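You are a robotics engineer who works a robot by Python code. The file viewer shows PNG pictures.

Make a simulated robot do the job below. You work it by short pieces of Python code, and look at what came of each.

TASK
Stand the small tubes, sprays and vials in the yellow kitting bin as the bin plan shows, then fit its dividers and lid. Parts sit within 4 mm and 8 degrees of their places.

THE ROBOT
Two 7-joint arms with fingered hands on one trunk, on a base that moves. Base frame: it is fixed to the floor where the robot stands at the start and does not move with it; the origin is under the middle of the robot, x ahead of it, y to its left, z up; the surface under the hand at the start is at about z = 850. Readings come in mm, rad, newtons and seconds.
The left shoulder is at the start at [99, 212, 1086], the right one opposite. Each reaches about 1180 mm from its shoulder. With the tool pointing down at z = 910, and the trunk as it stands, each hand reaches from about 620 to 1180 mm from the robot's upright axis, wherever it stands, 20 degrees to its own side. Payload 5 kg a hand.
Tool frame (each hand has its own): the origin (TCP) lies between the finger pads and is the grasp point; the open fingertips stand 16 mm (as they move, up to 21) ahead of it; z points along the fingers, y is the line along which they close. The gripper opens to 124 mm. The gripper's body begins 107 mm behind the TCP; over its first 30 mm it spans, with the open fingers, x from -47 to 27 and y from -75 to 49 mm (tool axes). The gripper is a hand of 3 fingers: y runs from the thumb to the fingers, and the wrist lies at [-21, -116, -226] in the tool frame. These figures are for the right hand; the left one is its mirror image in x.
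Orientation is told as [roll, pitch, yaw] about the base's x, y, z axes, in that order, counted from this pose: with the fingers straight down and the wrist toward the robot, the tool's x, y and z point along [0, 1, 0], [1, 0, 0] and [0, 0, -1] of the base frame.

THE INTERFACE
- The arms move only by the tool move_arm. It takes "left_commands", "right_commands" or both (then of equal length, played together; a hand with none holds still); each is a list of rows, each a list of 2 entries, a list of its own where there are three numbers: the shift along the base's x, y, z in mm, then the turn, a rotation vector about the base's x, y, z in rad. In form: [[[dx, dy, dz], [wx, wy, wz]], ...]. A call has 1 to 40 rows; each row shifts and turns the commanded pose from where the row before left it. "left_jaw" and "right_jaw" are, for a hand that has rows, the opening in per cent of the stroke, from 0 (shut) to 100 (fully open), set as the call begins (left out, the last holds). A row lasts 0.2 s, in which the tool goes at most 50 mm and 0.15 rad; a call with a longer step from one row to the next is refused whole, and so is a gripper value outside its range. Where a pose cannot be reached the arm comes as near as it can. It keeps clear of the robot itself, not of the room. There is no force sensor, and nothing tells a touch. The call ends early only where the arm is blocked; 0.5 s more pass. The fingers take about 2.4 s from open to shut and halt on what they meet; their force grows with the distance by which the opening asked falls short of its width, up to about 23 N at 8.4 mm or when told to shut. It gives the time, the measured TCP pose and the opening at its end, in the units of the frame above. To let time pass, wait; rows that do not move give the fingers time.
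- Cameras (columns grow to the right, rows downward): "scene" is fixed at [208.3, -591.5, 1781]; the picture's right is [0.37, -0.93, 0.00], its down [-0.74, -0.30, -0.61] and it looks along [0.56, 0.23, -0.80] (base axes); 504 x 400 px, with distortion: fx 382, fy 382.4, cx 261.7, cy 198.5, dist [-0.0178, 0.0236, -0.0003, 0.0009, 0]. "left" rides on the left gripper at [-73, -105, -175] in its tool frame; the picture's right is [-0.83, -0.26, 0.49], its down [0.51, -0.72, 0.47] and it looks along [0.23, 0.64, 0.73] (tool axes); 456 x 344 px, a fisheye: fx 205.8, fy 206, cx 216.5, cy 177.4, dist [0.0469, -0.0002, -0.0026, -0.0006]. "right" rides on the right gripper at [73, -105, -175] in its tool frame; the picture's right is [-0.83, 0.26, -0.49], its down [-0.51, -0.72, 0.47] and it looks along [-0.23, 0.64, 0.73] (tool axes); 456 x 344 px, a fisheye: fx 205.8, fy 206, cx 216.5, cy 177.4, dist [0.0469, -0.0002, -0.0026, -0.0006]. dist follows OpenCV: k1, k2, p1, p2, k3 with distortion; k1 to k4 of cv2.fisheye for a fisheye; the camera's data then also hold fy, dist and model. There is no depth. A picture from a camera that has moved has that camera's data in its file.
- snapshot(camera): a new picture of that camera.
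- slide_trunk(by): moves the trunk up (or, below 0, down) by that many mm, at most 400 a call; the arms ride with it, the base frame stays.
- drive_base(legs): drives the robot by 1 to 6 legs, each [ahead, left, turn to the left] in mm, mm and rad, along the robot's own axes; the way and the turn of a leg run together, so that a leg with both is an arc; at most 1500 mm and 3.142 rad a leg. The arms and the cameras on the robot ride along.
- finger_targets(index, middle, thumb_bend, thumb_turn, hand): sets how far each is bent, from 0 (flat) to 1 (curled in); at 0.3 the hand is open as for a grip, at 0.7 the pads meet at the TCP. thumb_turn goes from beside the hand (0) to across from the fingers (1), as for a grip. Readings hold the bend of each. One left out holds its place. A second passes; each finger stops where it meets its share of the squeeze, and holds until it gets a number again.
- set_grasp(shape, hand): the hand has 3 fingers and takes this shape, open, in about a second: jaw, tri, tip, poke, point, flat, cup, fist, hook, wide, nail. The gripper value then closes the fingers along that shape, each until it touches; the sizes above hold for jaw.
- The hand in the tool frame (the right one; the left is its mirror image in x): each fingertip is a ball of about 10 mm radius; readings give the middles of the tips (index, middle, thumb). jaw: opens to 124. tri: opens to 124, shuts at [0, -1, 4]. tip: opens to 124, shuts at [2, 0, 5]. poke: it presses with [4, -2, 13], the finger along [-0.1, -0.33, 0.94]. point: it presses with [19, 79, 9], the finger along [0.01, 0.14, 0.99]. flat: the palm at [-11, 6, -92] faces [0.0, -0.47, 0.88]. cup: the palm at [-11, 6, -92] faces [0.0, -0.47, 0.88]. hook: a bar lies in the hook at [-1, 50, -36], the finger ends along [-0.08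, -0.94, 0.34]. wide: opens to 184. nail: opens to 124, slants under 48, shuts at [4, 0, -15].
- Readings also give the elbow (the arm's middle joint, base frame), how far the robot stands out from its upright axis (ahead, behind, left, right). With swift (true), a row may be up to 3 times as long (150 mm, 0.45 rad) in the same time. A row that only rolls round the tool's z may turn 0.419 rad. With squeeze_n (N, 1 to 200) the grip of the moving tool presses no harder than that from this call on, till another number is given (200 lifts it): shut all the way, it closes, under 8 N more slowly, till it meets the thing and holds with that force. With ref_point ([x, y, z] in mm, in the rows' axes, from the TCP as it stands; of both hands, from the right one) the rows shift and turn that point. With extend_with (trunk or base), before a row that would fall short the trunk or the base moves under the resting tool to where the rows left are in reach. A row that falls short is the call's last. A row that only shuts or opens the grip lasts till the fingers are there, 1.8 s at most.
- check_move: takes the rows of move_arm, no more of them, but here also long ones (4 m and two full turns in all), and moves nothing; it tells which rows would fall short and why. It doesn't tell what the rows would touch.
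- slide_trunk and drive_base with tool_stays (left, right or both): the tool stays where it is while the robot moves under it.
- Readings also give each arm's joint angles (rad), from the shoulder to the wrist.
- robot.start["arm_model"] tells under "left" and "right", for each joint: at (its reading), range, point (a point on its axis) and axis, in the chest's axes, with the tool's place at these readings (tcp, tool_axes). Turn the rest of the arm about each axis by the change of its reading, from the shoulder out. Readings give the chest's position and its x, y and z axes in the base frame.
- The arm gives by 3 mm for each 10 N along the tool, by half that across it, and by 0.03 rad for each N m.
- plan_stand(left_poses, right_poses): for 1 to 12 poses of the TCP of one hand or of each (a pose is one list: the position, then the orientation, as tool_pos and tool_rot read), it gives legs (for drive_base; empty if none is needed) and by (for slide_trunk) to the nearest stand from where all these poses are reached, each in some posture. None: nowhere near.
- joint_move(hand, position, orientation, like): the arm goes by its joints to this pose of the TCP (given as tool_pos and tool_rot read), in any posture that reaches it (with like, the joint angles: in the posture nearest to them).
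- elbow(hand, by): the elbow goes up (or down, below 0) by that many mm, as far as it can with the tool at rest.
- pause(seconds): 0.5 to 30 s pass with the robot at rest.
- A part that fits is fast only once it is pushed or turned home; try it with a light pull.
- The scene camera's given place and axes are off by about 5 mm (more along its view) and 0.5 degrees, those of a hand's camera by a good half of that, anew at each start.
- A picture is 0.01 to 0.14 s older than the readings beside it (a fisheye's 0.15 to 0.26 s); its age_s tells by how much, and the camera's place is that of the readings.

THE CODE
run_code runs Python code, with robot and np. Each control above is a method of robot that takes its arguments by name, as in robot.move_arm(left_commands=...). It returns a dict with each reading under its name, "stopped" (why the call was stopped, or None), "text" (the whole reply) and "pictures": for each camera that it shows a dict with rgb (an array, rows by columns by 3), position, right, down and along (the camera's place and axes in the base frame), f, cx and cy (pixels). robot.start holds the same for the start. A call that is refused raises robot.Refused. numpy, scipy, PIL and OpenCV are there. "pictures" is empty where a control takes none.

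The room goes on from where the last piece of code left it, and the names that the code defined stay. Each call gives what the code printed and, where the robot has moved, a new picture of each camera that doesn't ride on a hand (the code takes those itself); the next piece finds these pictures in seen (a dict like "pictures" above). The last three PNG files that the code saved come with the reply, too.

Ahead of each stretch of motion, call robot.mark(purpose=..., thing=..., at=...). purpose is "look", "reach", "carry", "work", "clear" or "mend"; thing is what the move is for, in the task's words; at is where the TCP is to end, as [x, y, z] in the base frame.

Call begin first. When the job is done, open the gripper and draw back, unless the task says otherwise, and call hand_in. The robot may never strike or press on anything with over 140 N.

Request:
begin()

```text
The code runs in /workdir/runs/start0.
time_s: 0.0
left_tool_pos: [679.6, -134.3, 1128.6]
left_tool_rot: [0.0, 0.0, 0.0]
left_finger_gap: 123.3
left_shape: jaw
left_bend: [0.3, 0.3, 0.3, 0.97]
left_fingertips: [[-9.1, 70.7, 3.7], [15.5, 71.8, 3.9], [-0.1, -72.0, 1.6]]
left_joint angles: [2.531, 0.29, -1.349, 1.801, -1.841, 1.758, -1.689]
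left_elbow: [538.7, 316.3, 1246.2]
right_tool_pos: [495.3, -669.7, 1116.2]
right_tool_rot: [0.0, 0.001, 0.001]
right_finger_gap: 123.4
right_shape: jaw
right_bend: [0.3, 0.3, 0.3, 0.97]
right_fingertips: [[8.7, 71.7, 4.7], [-16.1, 72.2, 4.6], [-0.1, -72.6, 1.7]]
right_joint angles: [0.958, 2.56, -0.74, 1.854, -0.281, 0.674, 2.47]
right_elbow: [-0.5, -493.8, 1459.0]
trunk travel left (down, up): [-275.0, 288.0]
robot x, y, heading: [-4.1, -1.1, -0.003]
stands out: [776.0, 297.0, 388.0, 758.0]
chest position: [83.6, -0.5, 1098.4]
chest axes: [[0.8074, 0.0, -0.59], [0.0, 1.0, 0.0], [0.59, 0.0, 0.8074]]
at 0 s; pictures: scene
```

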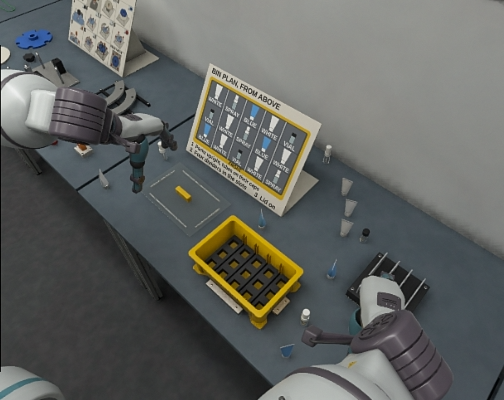

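```python
from PIL import Image
import cv2, json
print(robot.start.keys())
print(robot.start['arm_model'])
def save(p,name,s=2,crop=None):
    im=Image.fromarray(p['rgb'])
    if crop: im=im.crop(crop)
    im=im.resize((int(im.width*s),int(im.height*s)),Image.LANCZOS); im.save(name)
S0=robot.snapshot(camera='scene'); 
print(S0.keys(), S0['pictures'].keys())
S0=S0['pictures']['scene']
L0=robot.snapshot(camera='left')['pictures']['left']
R0=robot.snapshot(camera='right')['pictures']['right']
print({k:v for k,v in L0.items() if k!='rgb'})
print({k:v for k,v in S0.items() if k!='rgb'})
save(S0,'s.png',3);save(L0,'l.png',3);save(R0,'r.png',3)
```

```text
dict_keys(['stopped', 'text', 'time_s', 'left_tool_pos', 'left_tool_rot', 'left_finger_gap', 'left_shape', 'left_bend', 'left_fingertips', 'left_joint angles', 'left_elbow', 'right_tool_pos', 'right_tool_rot', 'right_finger_gap', 'right_shape', 'right_bend', 'right_fingertips', 'right_joint angles', 'right_elbow', 'trunk travel left (down, up)', 'robot x, y, heading', 'stands out', 'chest position', 'chest axes', 'pictures', 'arm_model'])
{'left': {'at': [2.53003, 0.29007, -1.34984, 1.80205, -1.84202, 1.75807, -1.68913], 'range': [[-1.15192, 2.96706], [-0.40143, 2.56563], [-2.56563, 2.56563], [0.03491, 2.51327], [-2.86234, 2.86234], [-2.00713, 2.00713], [-3.00197, 3.00197]], 'point': [[20.0, 127.9, 0.0], [20.0, 211.7, 0.0], [98.9, 252.8, 112.6], [282.5, 314.9, 388.1], [281.1, 179.4, 441.7], [237.6, -113.6, 491.3], [290.2, -113.6, 475.3]], 'axis': [[0.0, -1.0, 0.0], [-0.8188, 0.0, 0.5741], [-0.5501, -0.2859, -0.7846], [0.8349, -0.21, -0.5088], [0.1449, 0.9756, -0.165], [0.2881, 0.118, 0.9503], [-0.957, 0.0004, 0.29]], 'slides': [False, False, False, False, False, False, False], 'tcp': [464.1, -135.0, 377.4], 'tool_axes': [[0.0004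, 1.0, -0.0001], [0.8076, -0.0002, 0.5898], [0.5898, -0.0003, -0.8076]]}, 'right': {'at': [0.95749, 2.56005, -0.74002, 1.85389, -0.28187, 0.67282, 2.47051], 'range': [[-1.15192, 2.96706], [-0.40143, 2.56563], [-2.56563, 2.56563], [0.03491, 2.51327], [-2.86234, 2.86234], [-2.00713, 2.00713], [-3.00197, 3.00197]], 'point': [[20.0, -128.0, 0.0], [20.0, -211.7, 0.0], [-78.1, -290.6, 69.0], [-280.8, -494.8, 244.1], [-171.3, -574.2, 298.6], [95.9, -690.5, 370.9], [148.6, -690.5, 355.0]], 'axis': [[0.0, -1.0, 0.0], [-0.5756, 0.0, -0.8178], [-0.6833, -0.5494, 0.4809], [0.0564, 0.617, 0.7849], [0.8899, -0.3876, 0.2407], [0.1801, 0.7831, 0.5952], [0.9571, 0.0, -0.2896]], 'slides': [False, False, False, False, False, False, False], 'tcp': [322.5, -669.2, 257.2], 'tool_axes': [[0.0, 1.0, 0.0], [0.8073, 0.0, 0.5901], [0.5901, 0.0, -0.8073]]}}
dict_keys(['stopped', 'text', 'taken', 'pictures']) dict_keys(['scene'])
{'position': array([ 576.1, -208.9, 1304.6]), 'right': array([-0.2616, -0.8301, -0.4924]), 'down': array([-0.7218,  0.507 , -0.4712]), 'along': array([ 0.6407,  0.2321, -0.7318]), 'f': 205.8, 'cx': 216.5, 'cy': 177.4, 'fy': 206.0, 'dist': array([ 0.0469, -0.0002, -0.0026, -0.0006]), 'model': 'fisheye', 'age_s': 0.246}
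{'position': array([ 208.3, -591.5, 1781. ]), 'right': array([ 0.374 , -0.9274,  0.    ]), 'down': array([-0.7383, -0.2977, -0.6053]), 'along': array([ 0.5613,  0.2263, -0.796 ]), 'f': 382.0, 'cx': 261.7, 'cy': 198.5, 'fy': 382.4, 'dist': array([-0.0178,  0.0236, -0.0003,  0.0009,  0.    ]), 'model': 'radial', 'age_s': 0.104}
at 0 s; pictures: s.png, l.png, r.png
```

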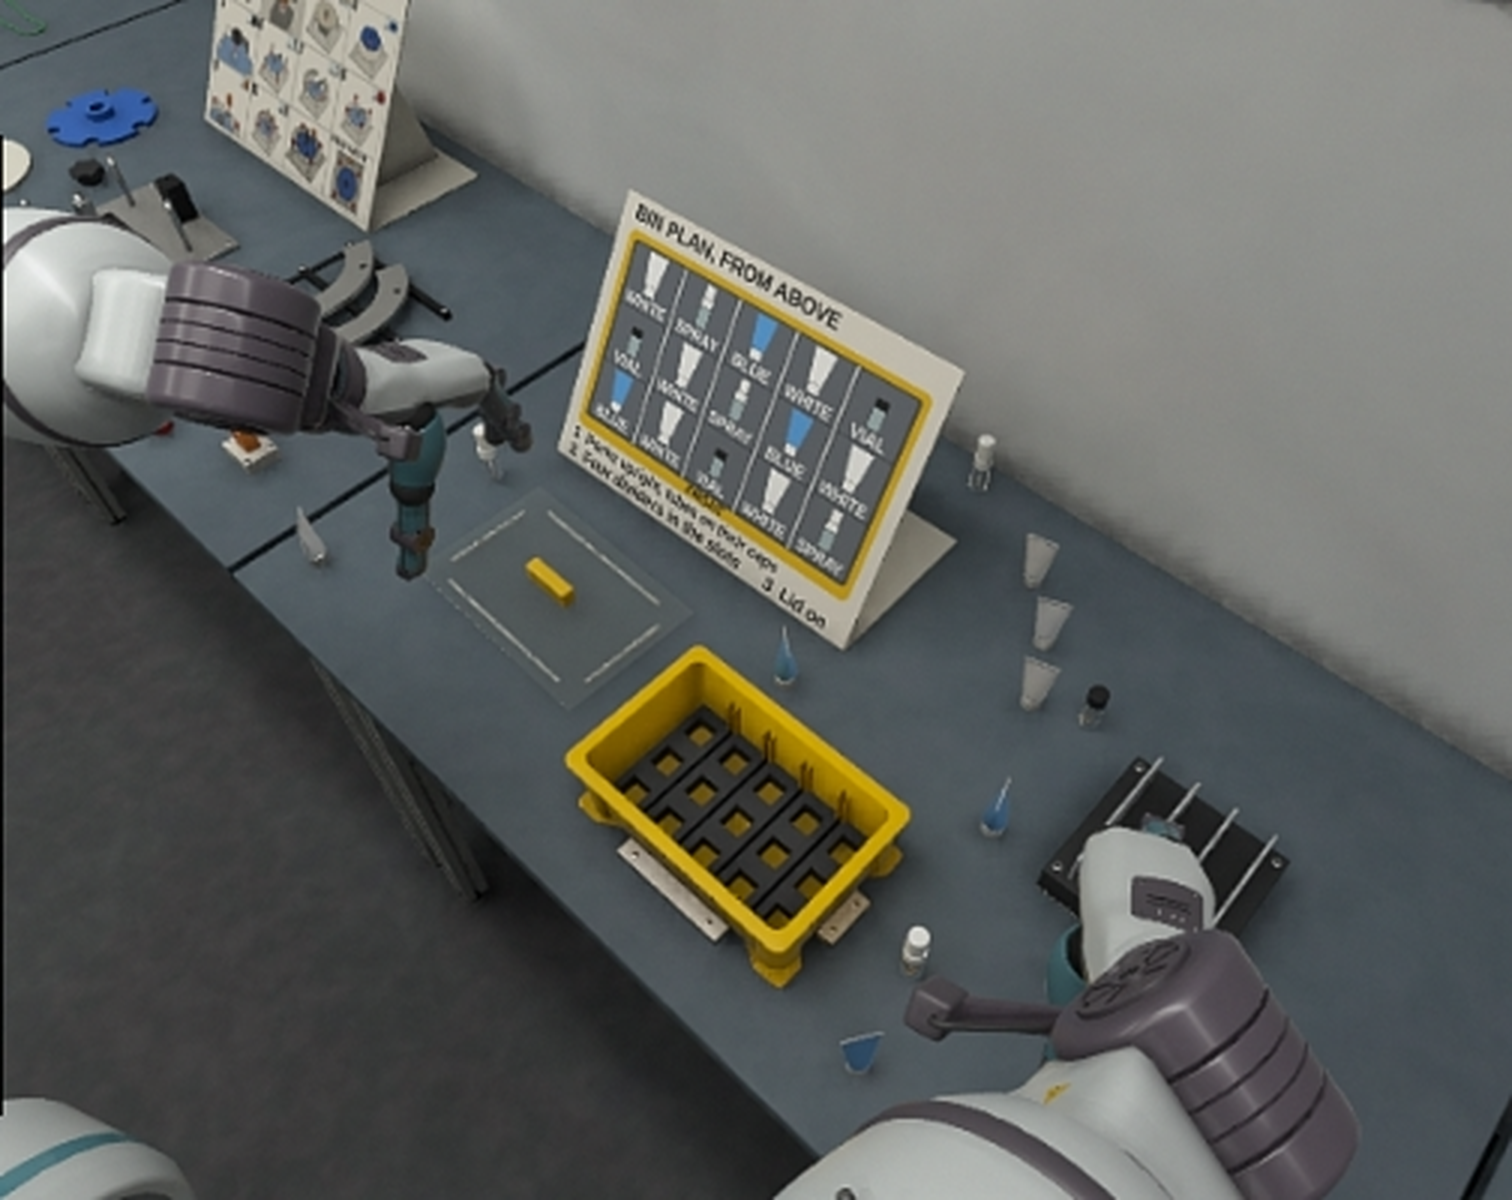

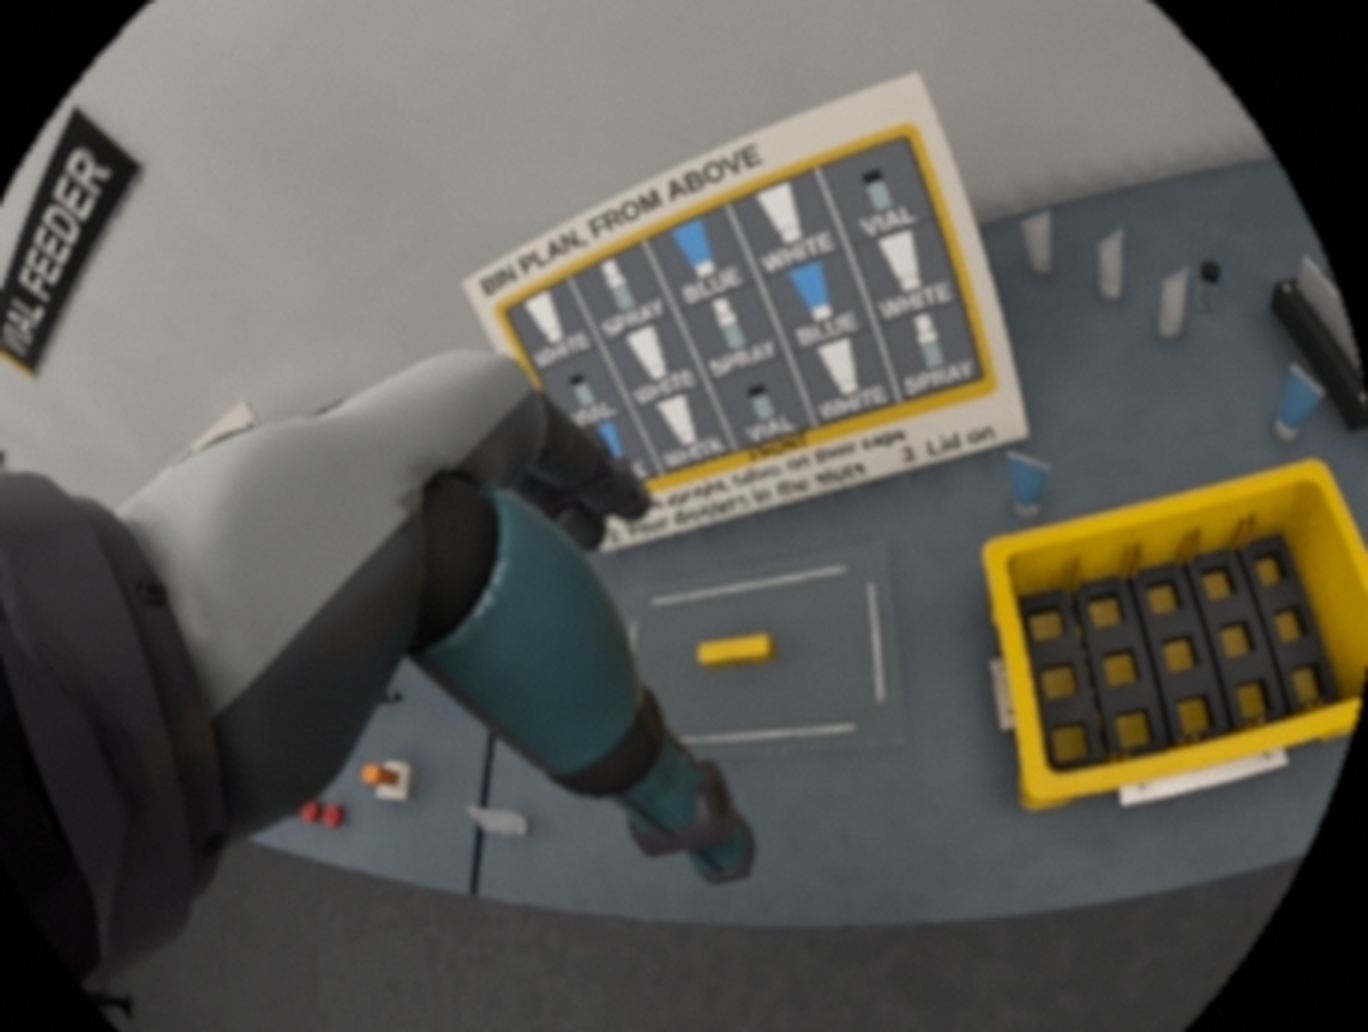

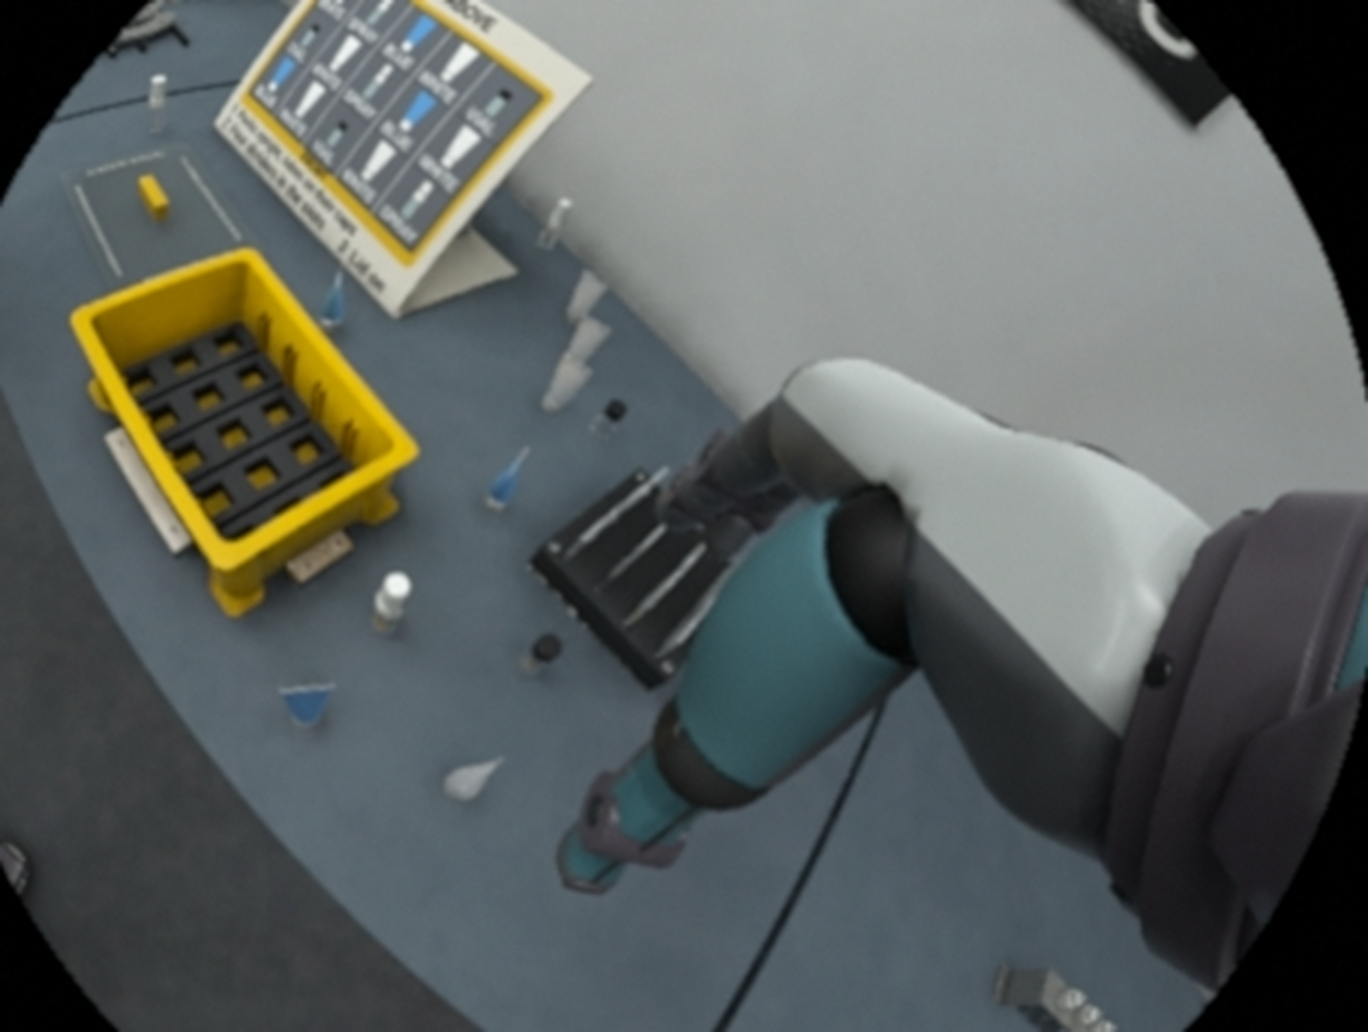

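```python
def snap(cam,n=6):
    ps=[robot.snapshot(camera=cam)['pictures'][cam] for _ in range(n)]
    p=dict(ps[-1]); p['rgb']=np.clip(np.mean([q['rgb'].astype(float) for q in ps],0)+.5,0,255).astype(np.uint8)
    p['cam']=cam
    return p
S0=snap('scene');L0=snap('left');R0=snap('right')
def Rm(p): return np.array([p['right'],p['down'],p['along']])
def proj(p,X):
    X=np.atleast_2d(np.array(X,float)); c=(X-p['position'])@Rm(p).T
    d=p['dist']
    if p['model']=='fisheye':
        r=np.hypot(c[:,0],c[:,1]); th=np.arctan2(r,c[:,2])
        td=th*(1+d[0]*th**2+d[1]*th**4+d[2]*th**6+d[3]*th**8)
        x=c[:,0]/np.maximum(r,1e-9)*td; y=c[:,1]/np.maximum(r,1e-9)*td
    else:
        a=c[:,0]/c[:,2]; b=c[:,1]/c[:,2]; r2=a*a+b*b
        k=1+d[0]*r2+d[1]*r2**2+d[4]*r2**3
        x=a*k+2*d[2]*a*b+d[3]*(r2+2*a*a); y=b*k+d[2]*(r2+2*b*b)+2*d[3]*a*b
    return np.stack([p['f']*x+p['cx'],p['fy']*y+p['cy']],1)
def ray(p,uv):
    K=np.array([[p['f'],0,p['cx']],[0,p['fy'],p['cy']],[0,0,1]])
    uv=np.array(uv,float).reshape(1,1,2)
    if p['model']=='fisheye':
        x=(uv[0,0,0]-p['cx'])/p['f']; y=(uv[0,0,1]-p['cy'])/p['fy']; td=np.hypot(x,y); th=td; d=p['dist']
        for _ in range(20): th=td/(1+d[0]*th**2+d[1]*th**4+d[2]*th**6+d[3]*th**8)
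        v=np.array([x/td*np.sin(th),y/td*np.sin(th),np.cos(th)])
    else:
        q=cv2.undistortPoints(uv,K,np.array(p['dist']))[0,0]; v=np.array([q[0],q[1],1.])
    v=np.linalg.solve(Rm(p),v); return v/np.linalg.norm(v)
def onz(p,uv,z):
    v=ray(p,uv); return p['position']+v*(z-p['position'][2])/v[2]
def tri(*obs):
    A=np.zeros((3,3));b=np.zeros(3)
    for p,uv in obs:
        v=ray(p,uv);M=np.eye(3)-np.outer(v,v);A+=M;b+=M@p['position']
    X=np.linalg.solve(A,b)
    return X.round(1),[ (proj(p,X)[0]-uv).round(1).tolist() for p,uv in obs]
from PIL import ImageDraw
def zoom(p,box,name,s=None,marks=None,step=10,gain=1.0):
    x0,y0,x1,y1=box
    if s is None: s=int(min(1400/(x1-x0),1100/(y1-y0)))
    im=Image.fromarray(np.clip(p['rgb']*float(gain),0,255).astype(np.uint8)).crop(box).resize(((x1-x0)*s,(y1-y0)*s),Image.BICUBIC)
    d=ImageDraw.Draw(im)
    for u in range((x0//step+1)*step,x1,step):
        X=(u-x0+.5)*s; d.line([X,0,X,8],fill='red'); d.text((X+2,8),str(u),fill='red')
    for v in range((y0//step+1)*step,y1,step):
        Y=(v-y0+.5)*s; d.line([0,Y,8,Y],fill='red'); d.text((10,Y-5),str(v),fill='red')
    if marks is not None:
        for u,v in marks:
            X=(u-x0+.5)*s;Y=(v-y0+.5)*s; d.ellipse([X-2,Y-2,X+2,Y+2],fill='red')
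    im.save(name); return s
print(zoom(S0,(170,195,330,345),'a.png',s=8))
print(zoom(S0,(280,130,450,370),'b.png',s=5))
print(zoom(S0,(60,110,250,250),'c.png',s=7))
```

```text
8
5
7
at 0 s; pictures: a.png, b.png, c.png
```

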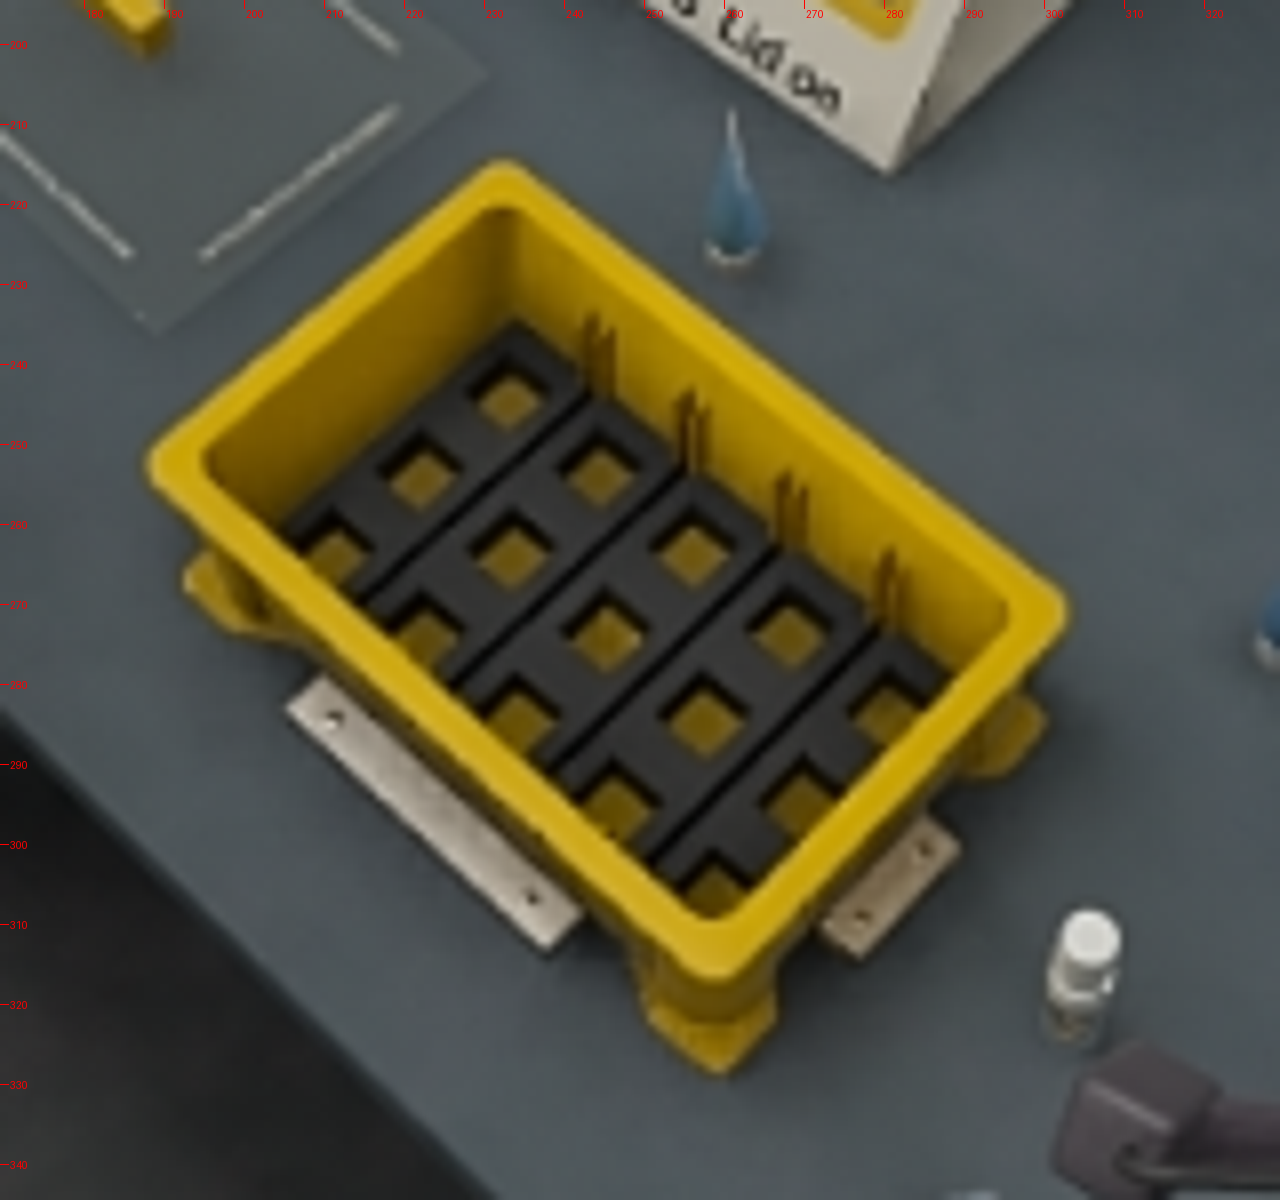

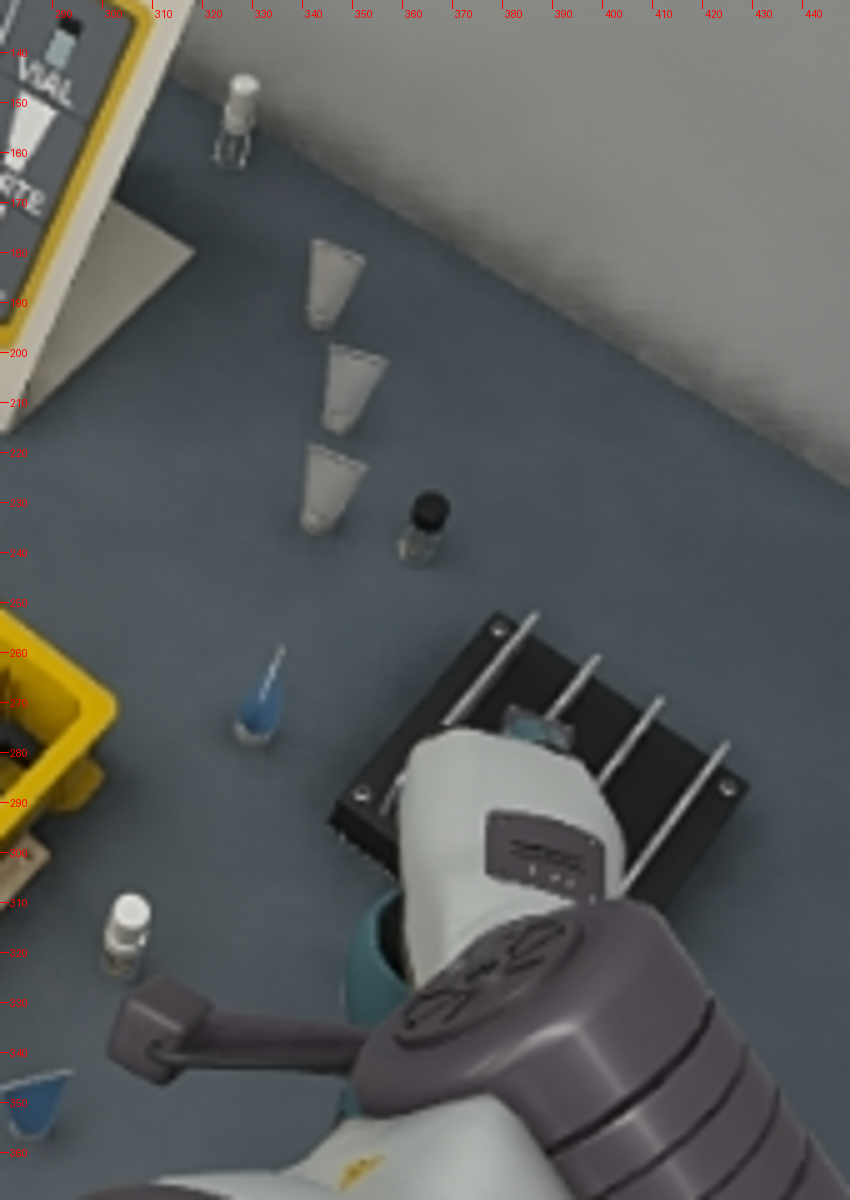

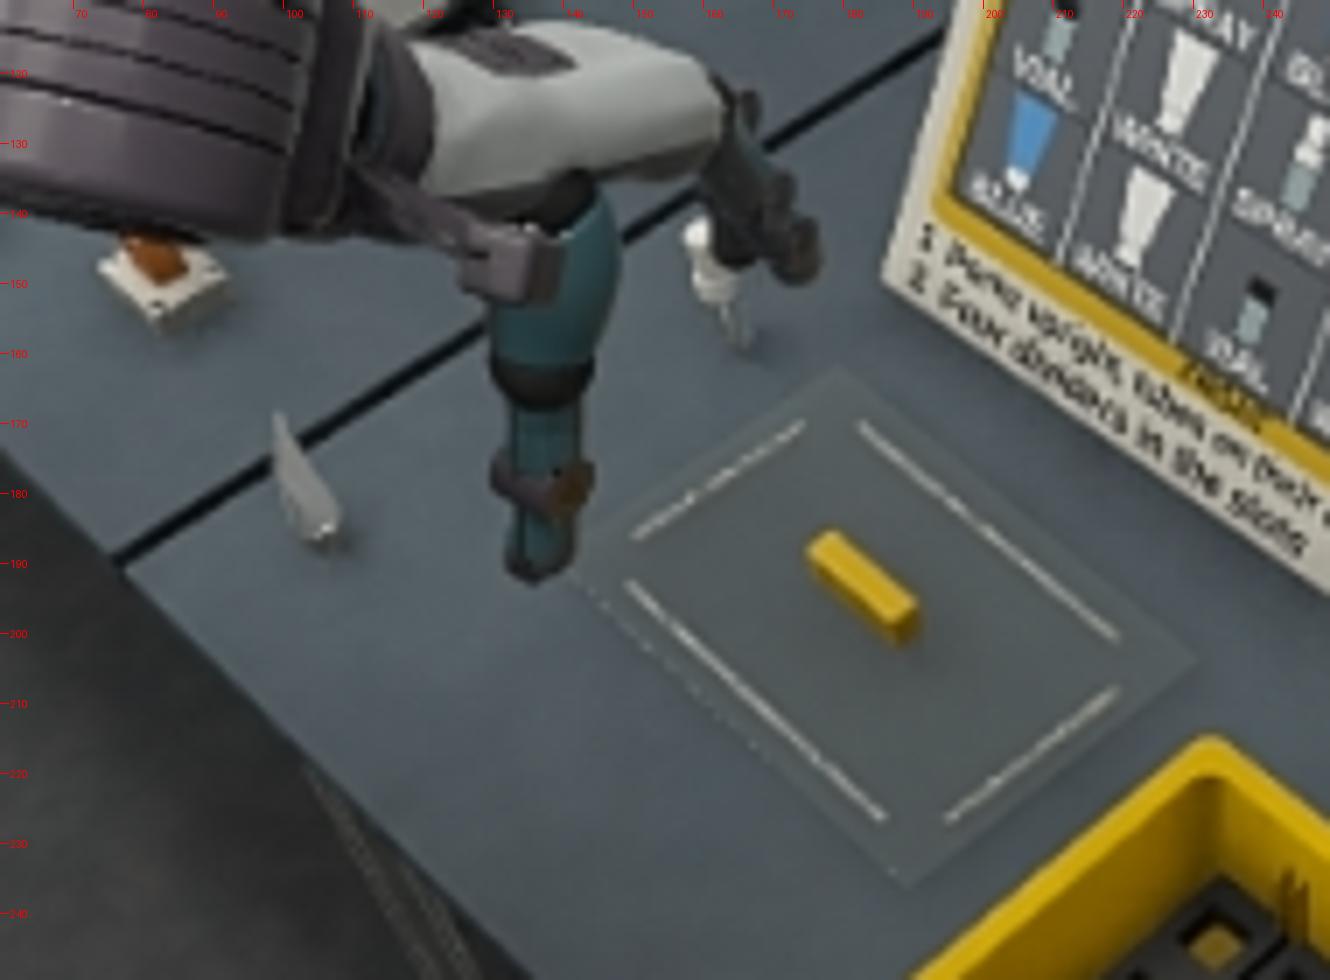

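```python
print(zoom(R0,(10,70,150,215),'a.png',s=8))
print(zoom(L0,(320,50,456,280),'b.png',s=6))
print(zoom(R0,(80,55,260,280),'c.png',s=6))
```

```text
8
6
6
at 0 s; pictures: a.png, b.png, c.png
```

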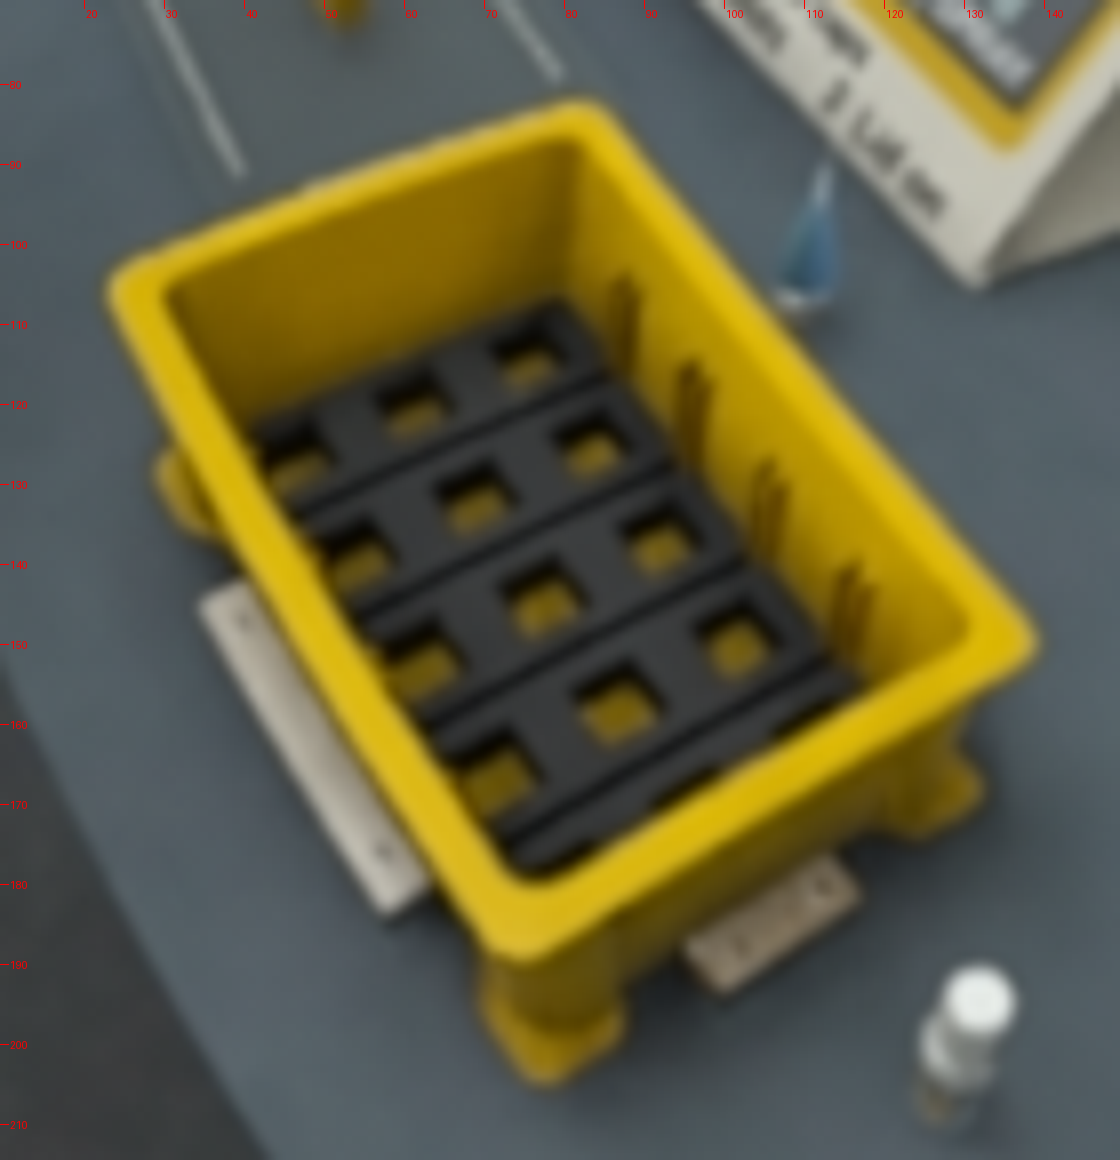

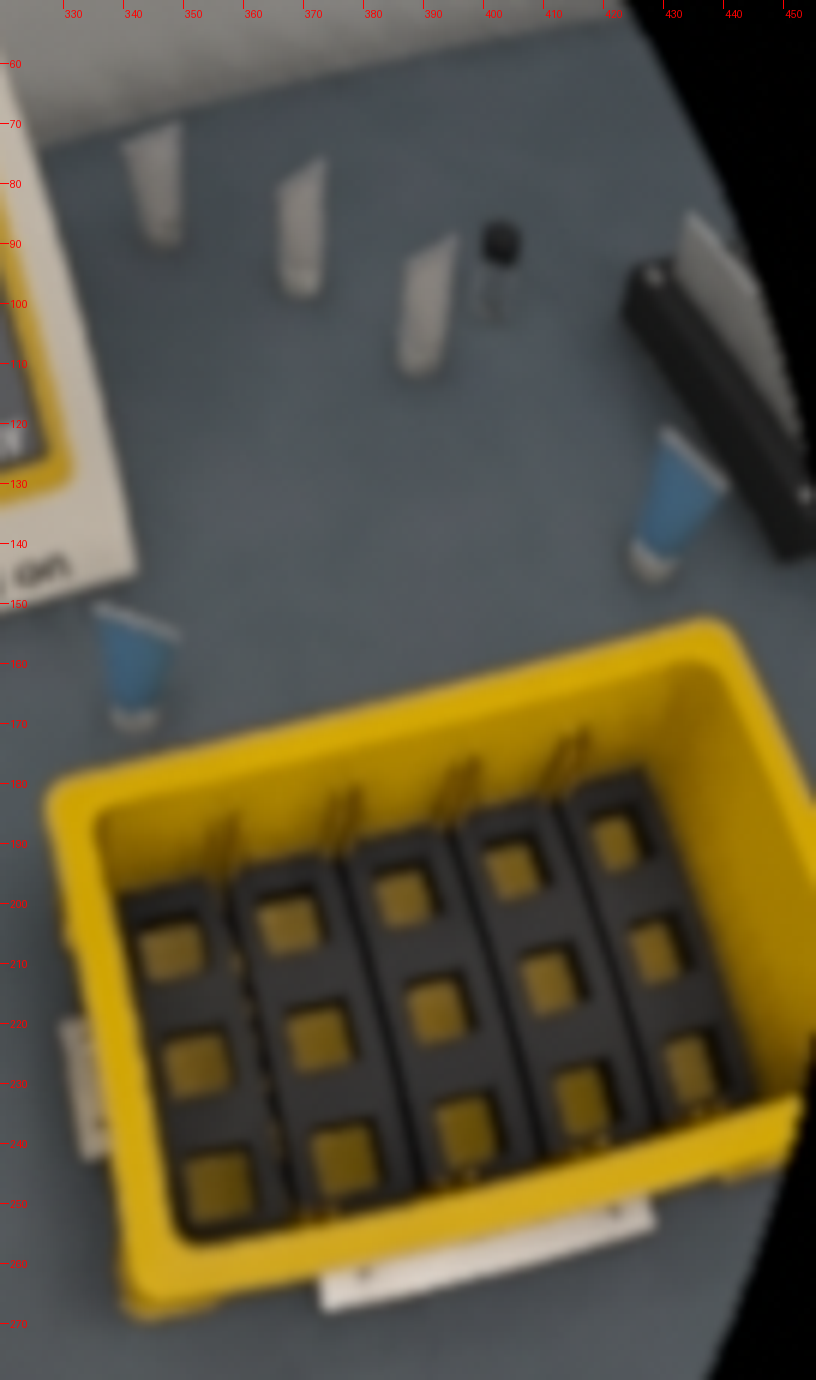

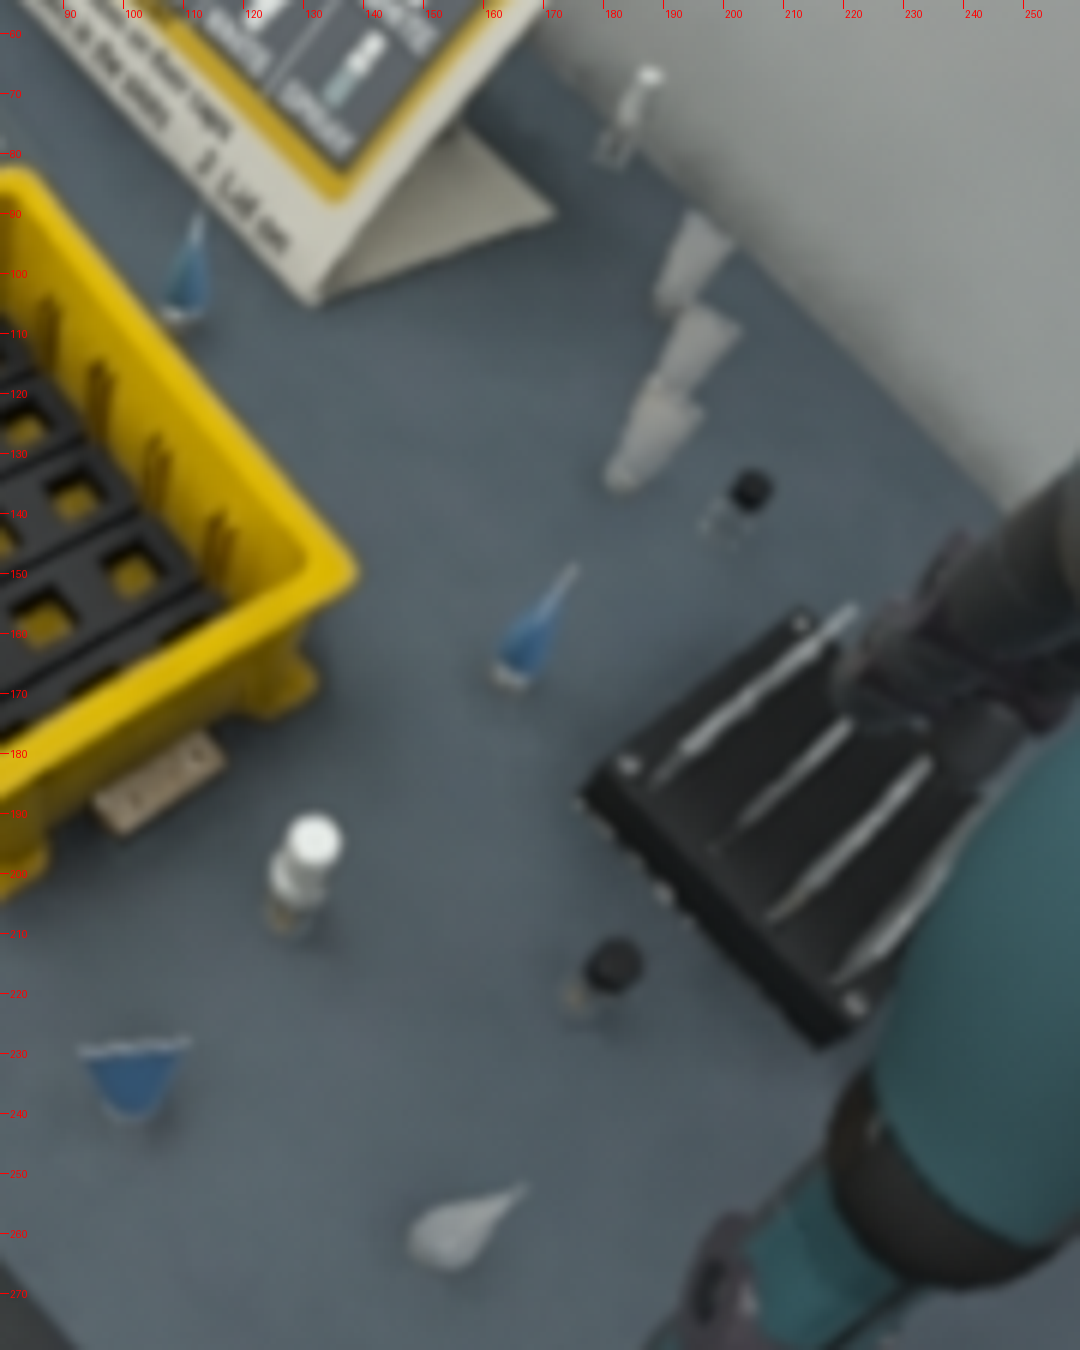

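```python
def Z(p,x0,y0,s): return lambda X,Y:(p,np.array([x0+X/s-.5,y0+Y/s-.5]))
sa=Z(S0,170,195,8); sb=Z(S0,280,130,5); sc=Z(S0,60,110,7)
ra=Z(R0,10,70,8); lb=Z(L0,320,50,6); rc=Z(R0,80,55,6)
F={
'in BL':[sa(500,208),ra(575,140),lb(97,815)],
'in BR':[sa(1008,612),ra(968,632),lb(710,662)],
'in FR':[sa(715,920),ra(528,884)],
'in FL':[sa(207,458),ra(163,298),lb(188,1245)],
'pocket c':[sa(605,630),ra(545,597),lb(442,1008)],
'screw f1':[sa(335,716),ra(243,620),lb(364,1273)],
'screw f2':[sa(533,897),ra(383,852),lb(615,1213)],
'screw r1':[sa(925,849),ra(823,885)],
'screw r2':[sa(863,916),ra(738,946)],
'spray1 top':[sa(1090,936),ra(980,1000)],
'spray2 top':[sb(245,83),rc(650,75)],
'vial1 top':[sb(431,506),rc(753,486),lb(501,236)],
'rack s1':[sb(499,629),rc(801,623),lb(654,276)],
'rack s2':[sb(362,792),rc(628,765),lb(806,495)],
'sign corner':[sa(888,175),ra(978,290),lb(138,573)],
'w1 a':[sb(313,240),rc(692,210),lb(124,147)],
'w1 b':[sb(365,259),rc(735,243),lb(181,122)],
'w2 a':[sb(331,345),rc(685,305),lb(279,190)],
'w2 b':[sb(387,359),rc(743,328),lb(326,157)],
'w3 a':[sb(310,445),rc(653,385),lb(406,262)],
'w3 b':[sb(367,465),rc(705,412),lb(457,233)],
'b1 far':[sa(732,108),ra(828,165),lb(95,605)],
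'b2 far':[sb(282,647),rc(577,565),lb(664,430)],
'div1 far':[sb(537,612),rc(855,607),lb(690,212)],
}
for k,v in F.items(): print(k,*tri(*v))
```

```text
in BL [ 723.1 -304.6  929.4] [[2.5, -3.5], [-1.3, 0.8], [1.4, 3.9]]
in BR [ 644.3 -511.   930.6] [[2.1, -3.8], [-1.0, 1.3], [1.4, 3.6]]
in FR [ 517.8 -463.   928.2] [[1.4, -3.0], [-2.4, 3.2]]
in FL [ 598.6 -257.7  926.6] [[2.3, -2.4], [-0.5, 1.0], [-0.1, 3.9]]
pocket c [ 622.2 -384.1  862.8] [[2.4, -3.5], [-1.1, 1.5], [0.6, 3.4]]
screw f1 [ 563.8 -313.3  856.6] [[2.6, -3.5], [-0.7, 1.9], [-0.0, 3.8]]
screw f2 [ 531.4 -398.4  857.2] [[2.5, -3.5], [-0.8, 2.0], [-0.0, 3.4]]
screw r1 [ 564.2 -514.1  916.4] [[2.5, -1.9], [-3.4, 1.7]]
screw r2 [ 554.  -498.4  877.3] [[1.9, -2.6], [-2.7, 2.5]]
spray1 top [ 506.9 -571.8 1035. ] [[2.5, -0.8], [-3.9, 0.4]]
spray2 top [1066.7 -468.5  940.4] [[0.3, 0.0], [-0.2, -0.1]]
vial1 top [ 849.3 -644.9  894.6] [[0.8, -3.5], [-0.3, 0.6], [1.8, 2.4]]
rack s1 [ 793.9 -696.1  885.2] [[0.9, -3.9], [-0.5, 1.2], [1.6, 2.2]]
rack s2 [ 676.7 -652.6  881.8] [[1.5, -3.7], [-0.6, 1.2], [1.2, 2.7]]
sign corner [ 836.4 -405.5  851.9] [[2.2, -3.3], [-1.6, 0.5], [1.6, 2.6]]
w1 a [ 991.9 -537.   918.8] [[0.9, -3.5], [-1.0, 0.3], [2.3, 1.9]]
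w1 b [ 985.9 -568.6  920.4] [[0.6, -3.2], [-0.5, 0.3], [2.0, 1.9]]
w2 a [ 919.4 -566.9  915.8] [[0.9, -3.0], [-0.2, -0.0], [2.0, 2.7]]
w2 b [ 918.6 -598.2  921. ] [[0.8, -3.5], [-0.6, 0.6], [2.1, 2.1]]
w3 a [ 850.  -575.4  914.5] [[1.8, -3.3], [-1.0, 0.0], [2.1, 2.9]]
w3 b [ 846.2 -605.1  918.8] [[0.9, -3.8], [-0.6, 0.8], [2.1, 2.4]]
b1 far [ 799.6 -356.7  909.2] [[1.9, -2.0], [-0.1, -0.8], [1.2, 3.9]]
b2 far [ 724.1 -592.9  914. ] [[1.5, -4.1], [-1.1, 1.4], [1.7, 2.6]]
div1 far [ 789.3 -708.6  918.1] [[0.9, -3.8], [-0.3, 0.9], [1.7, 2.5]]
at 0 s; pictures: none, as the robot has not moved
```

```python
print(zoom(R0,(10,0,150,110),'a.png',s=9,gain=1.3))
print(zoom(L0,(70,160,310,320),'b.png',s=6,gain=1.3))
print(zoom(R0,(150,140,400,344),'c.png',s=5,gain=1.3))
```

```text
9
6
5
at 0 s; pictures: a.png, b.png, c.png
```

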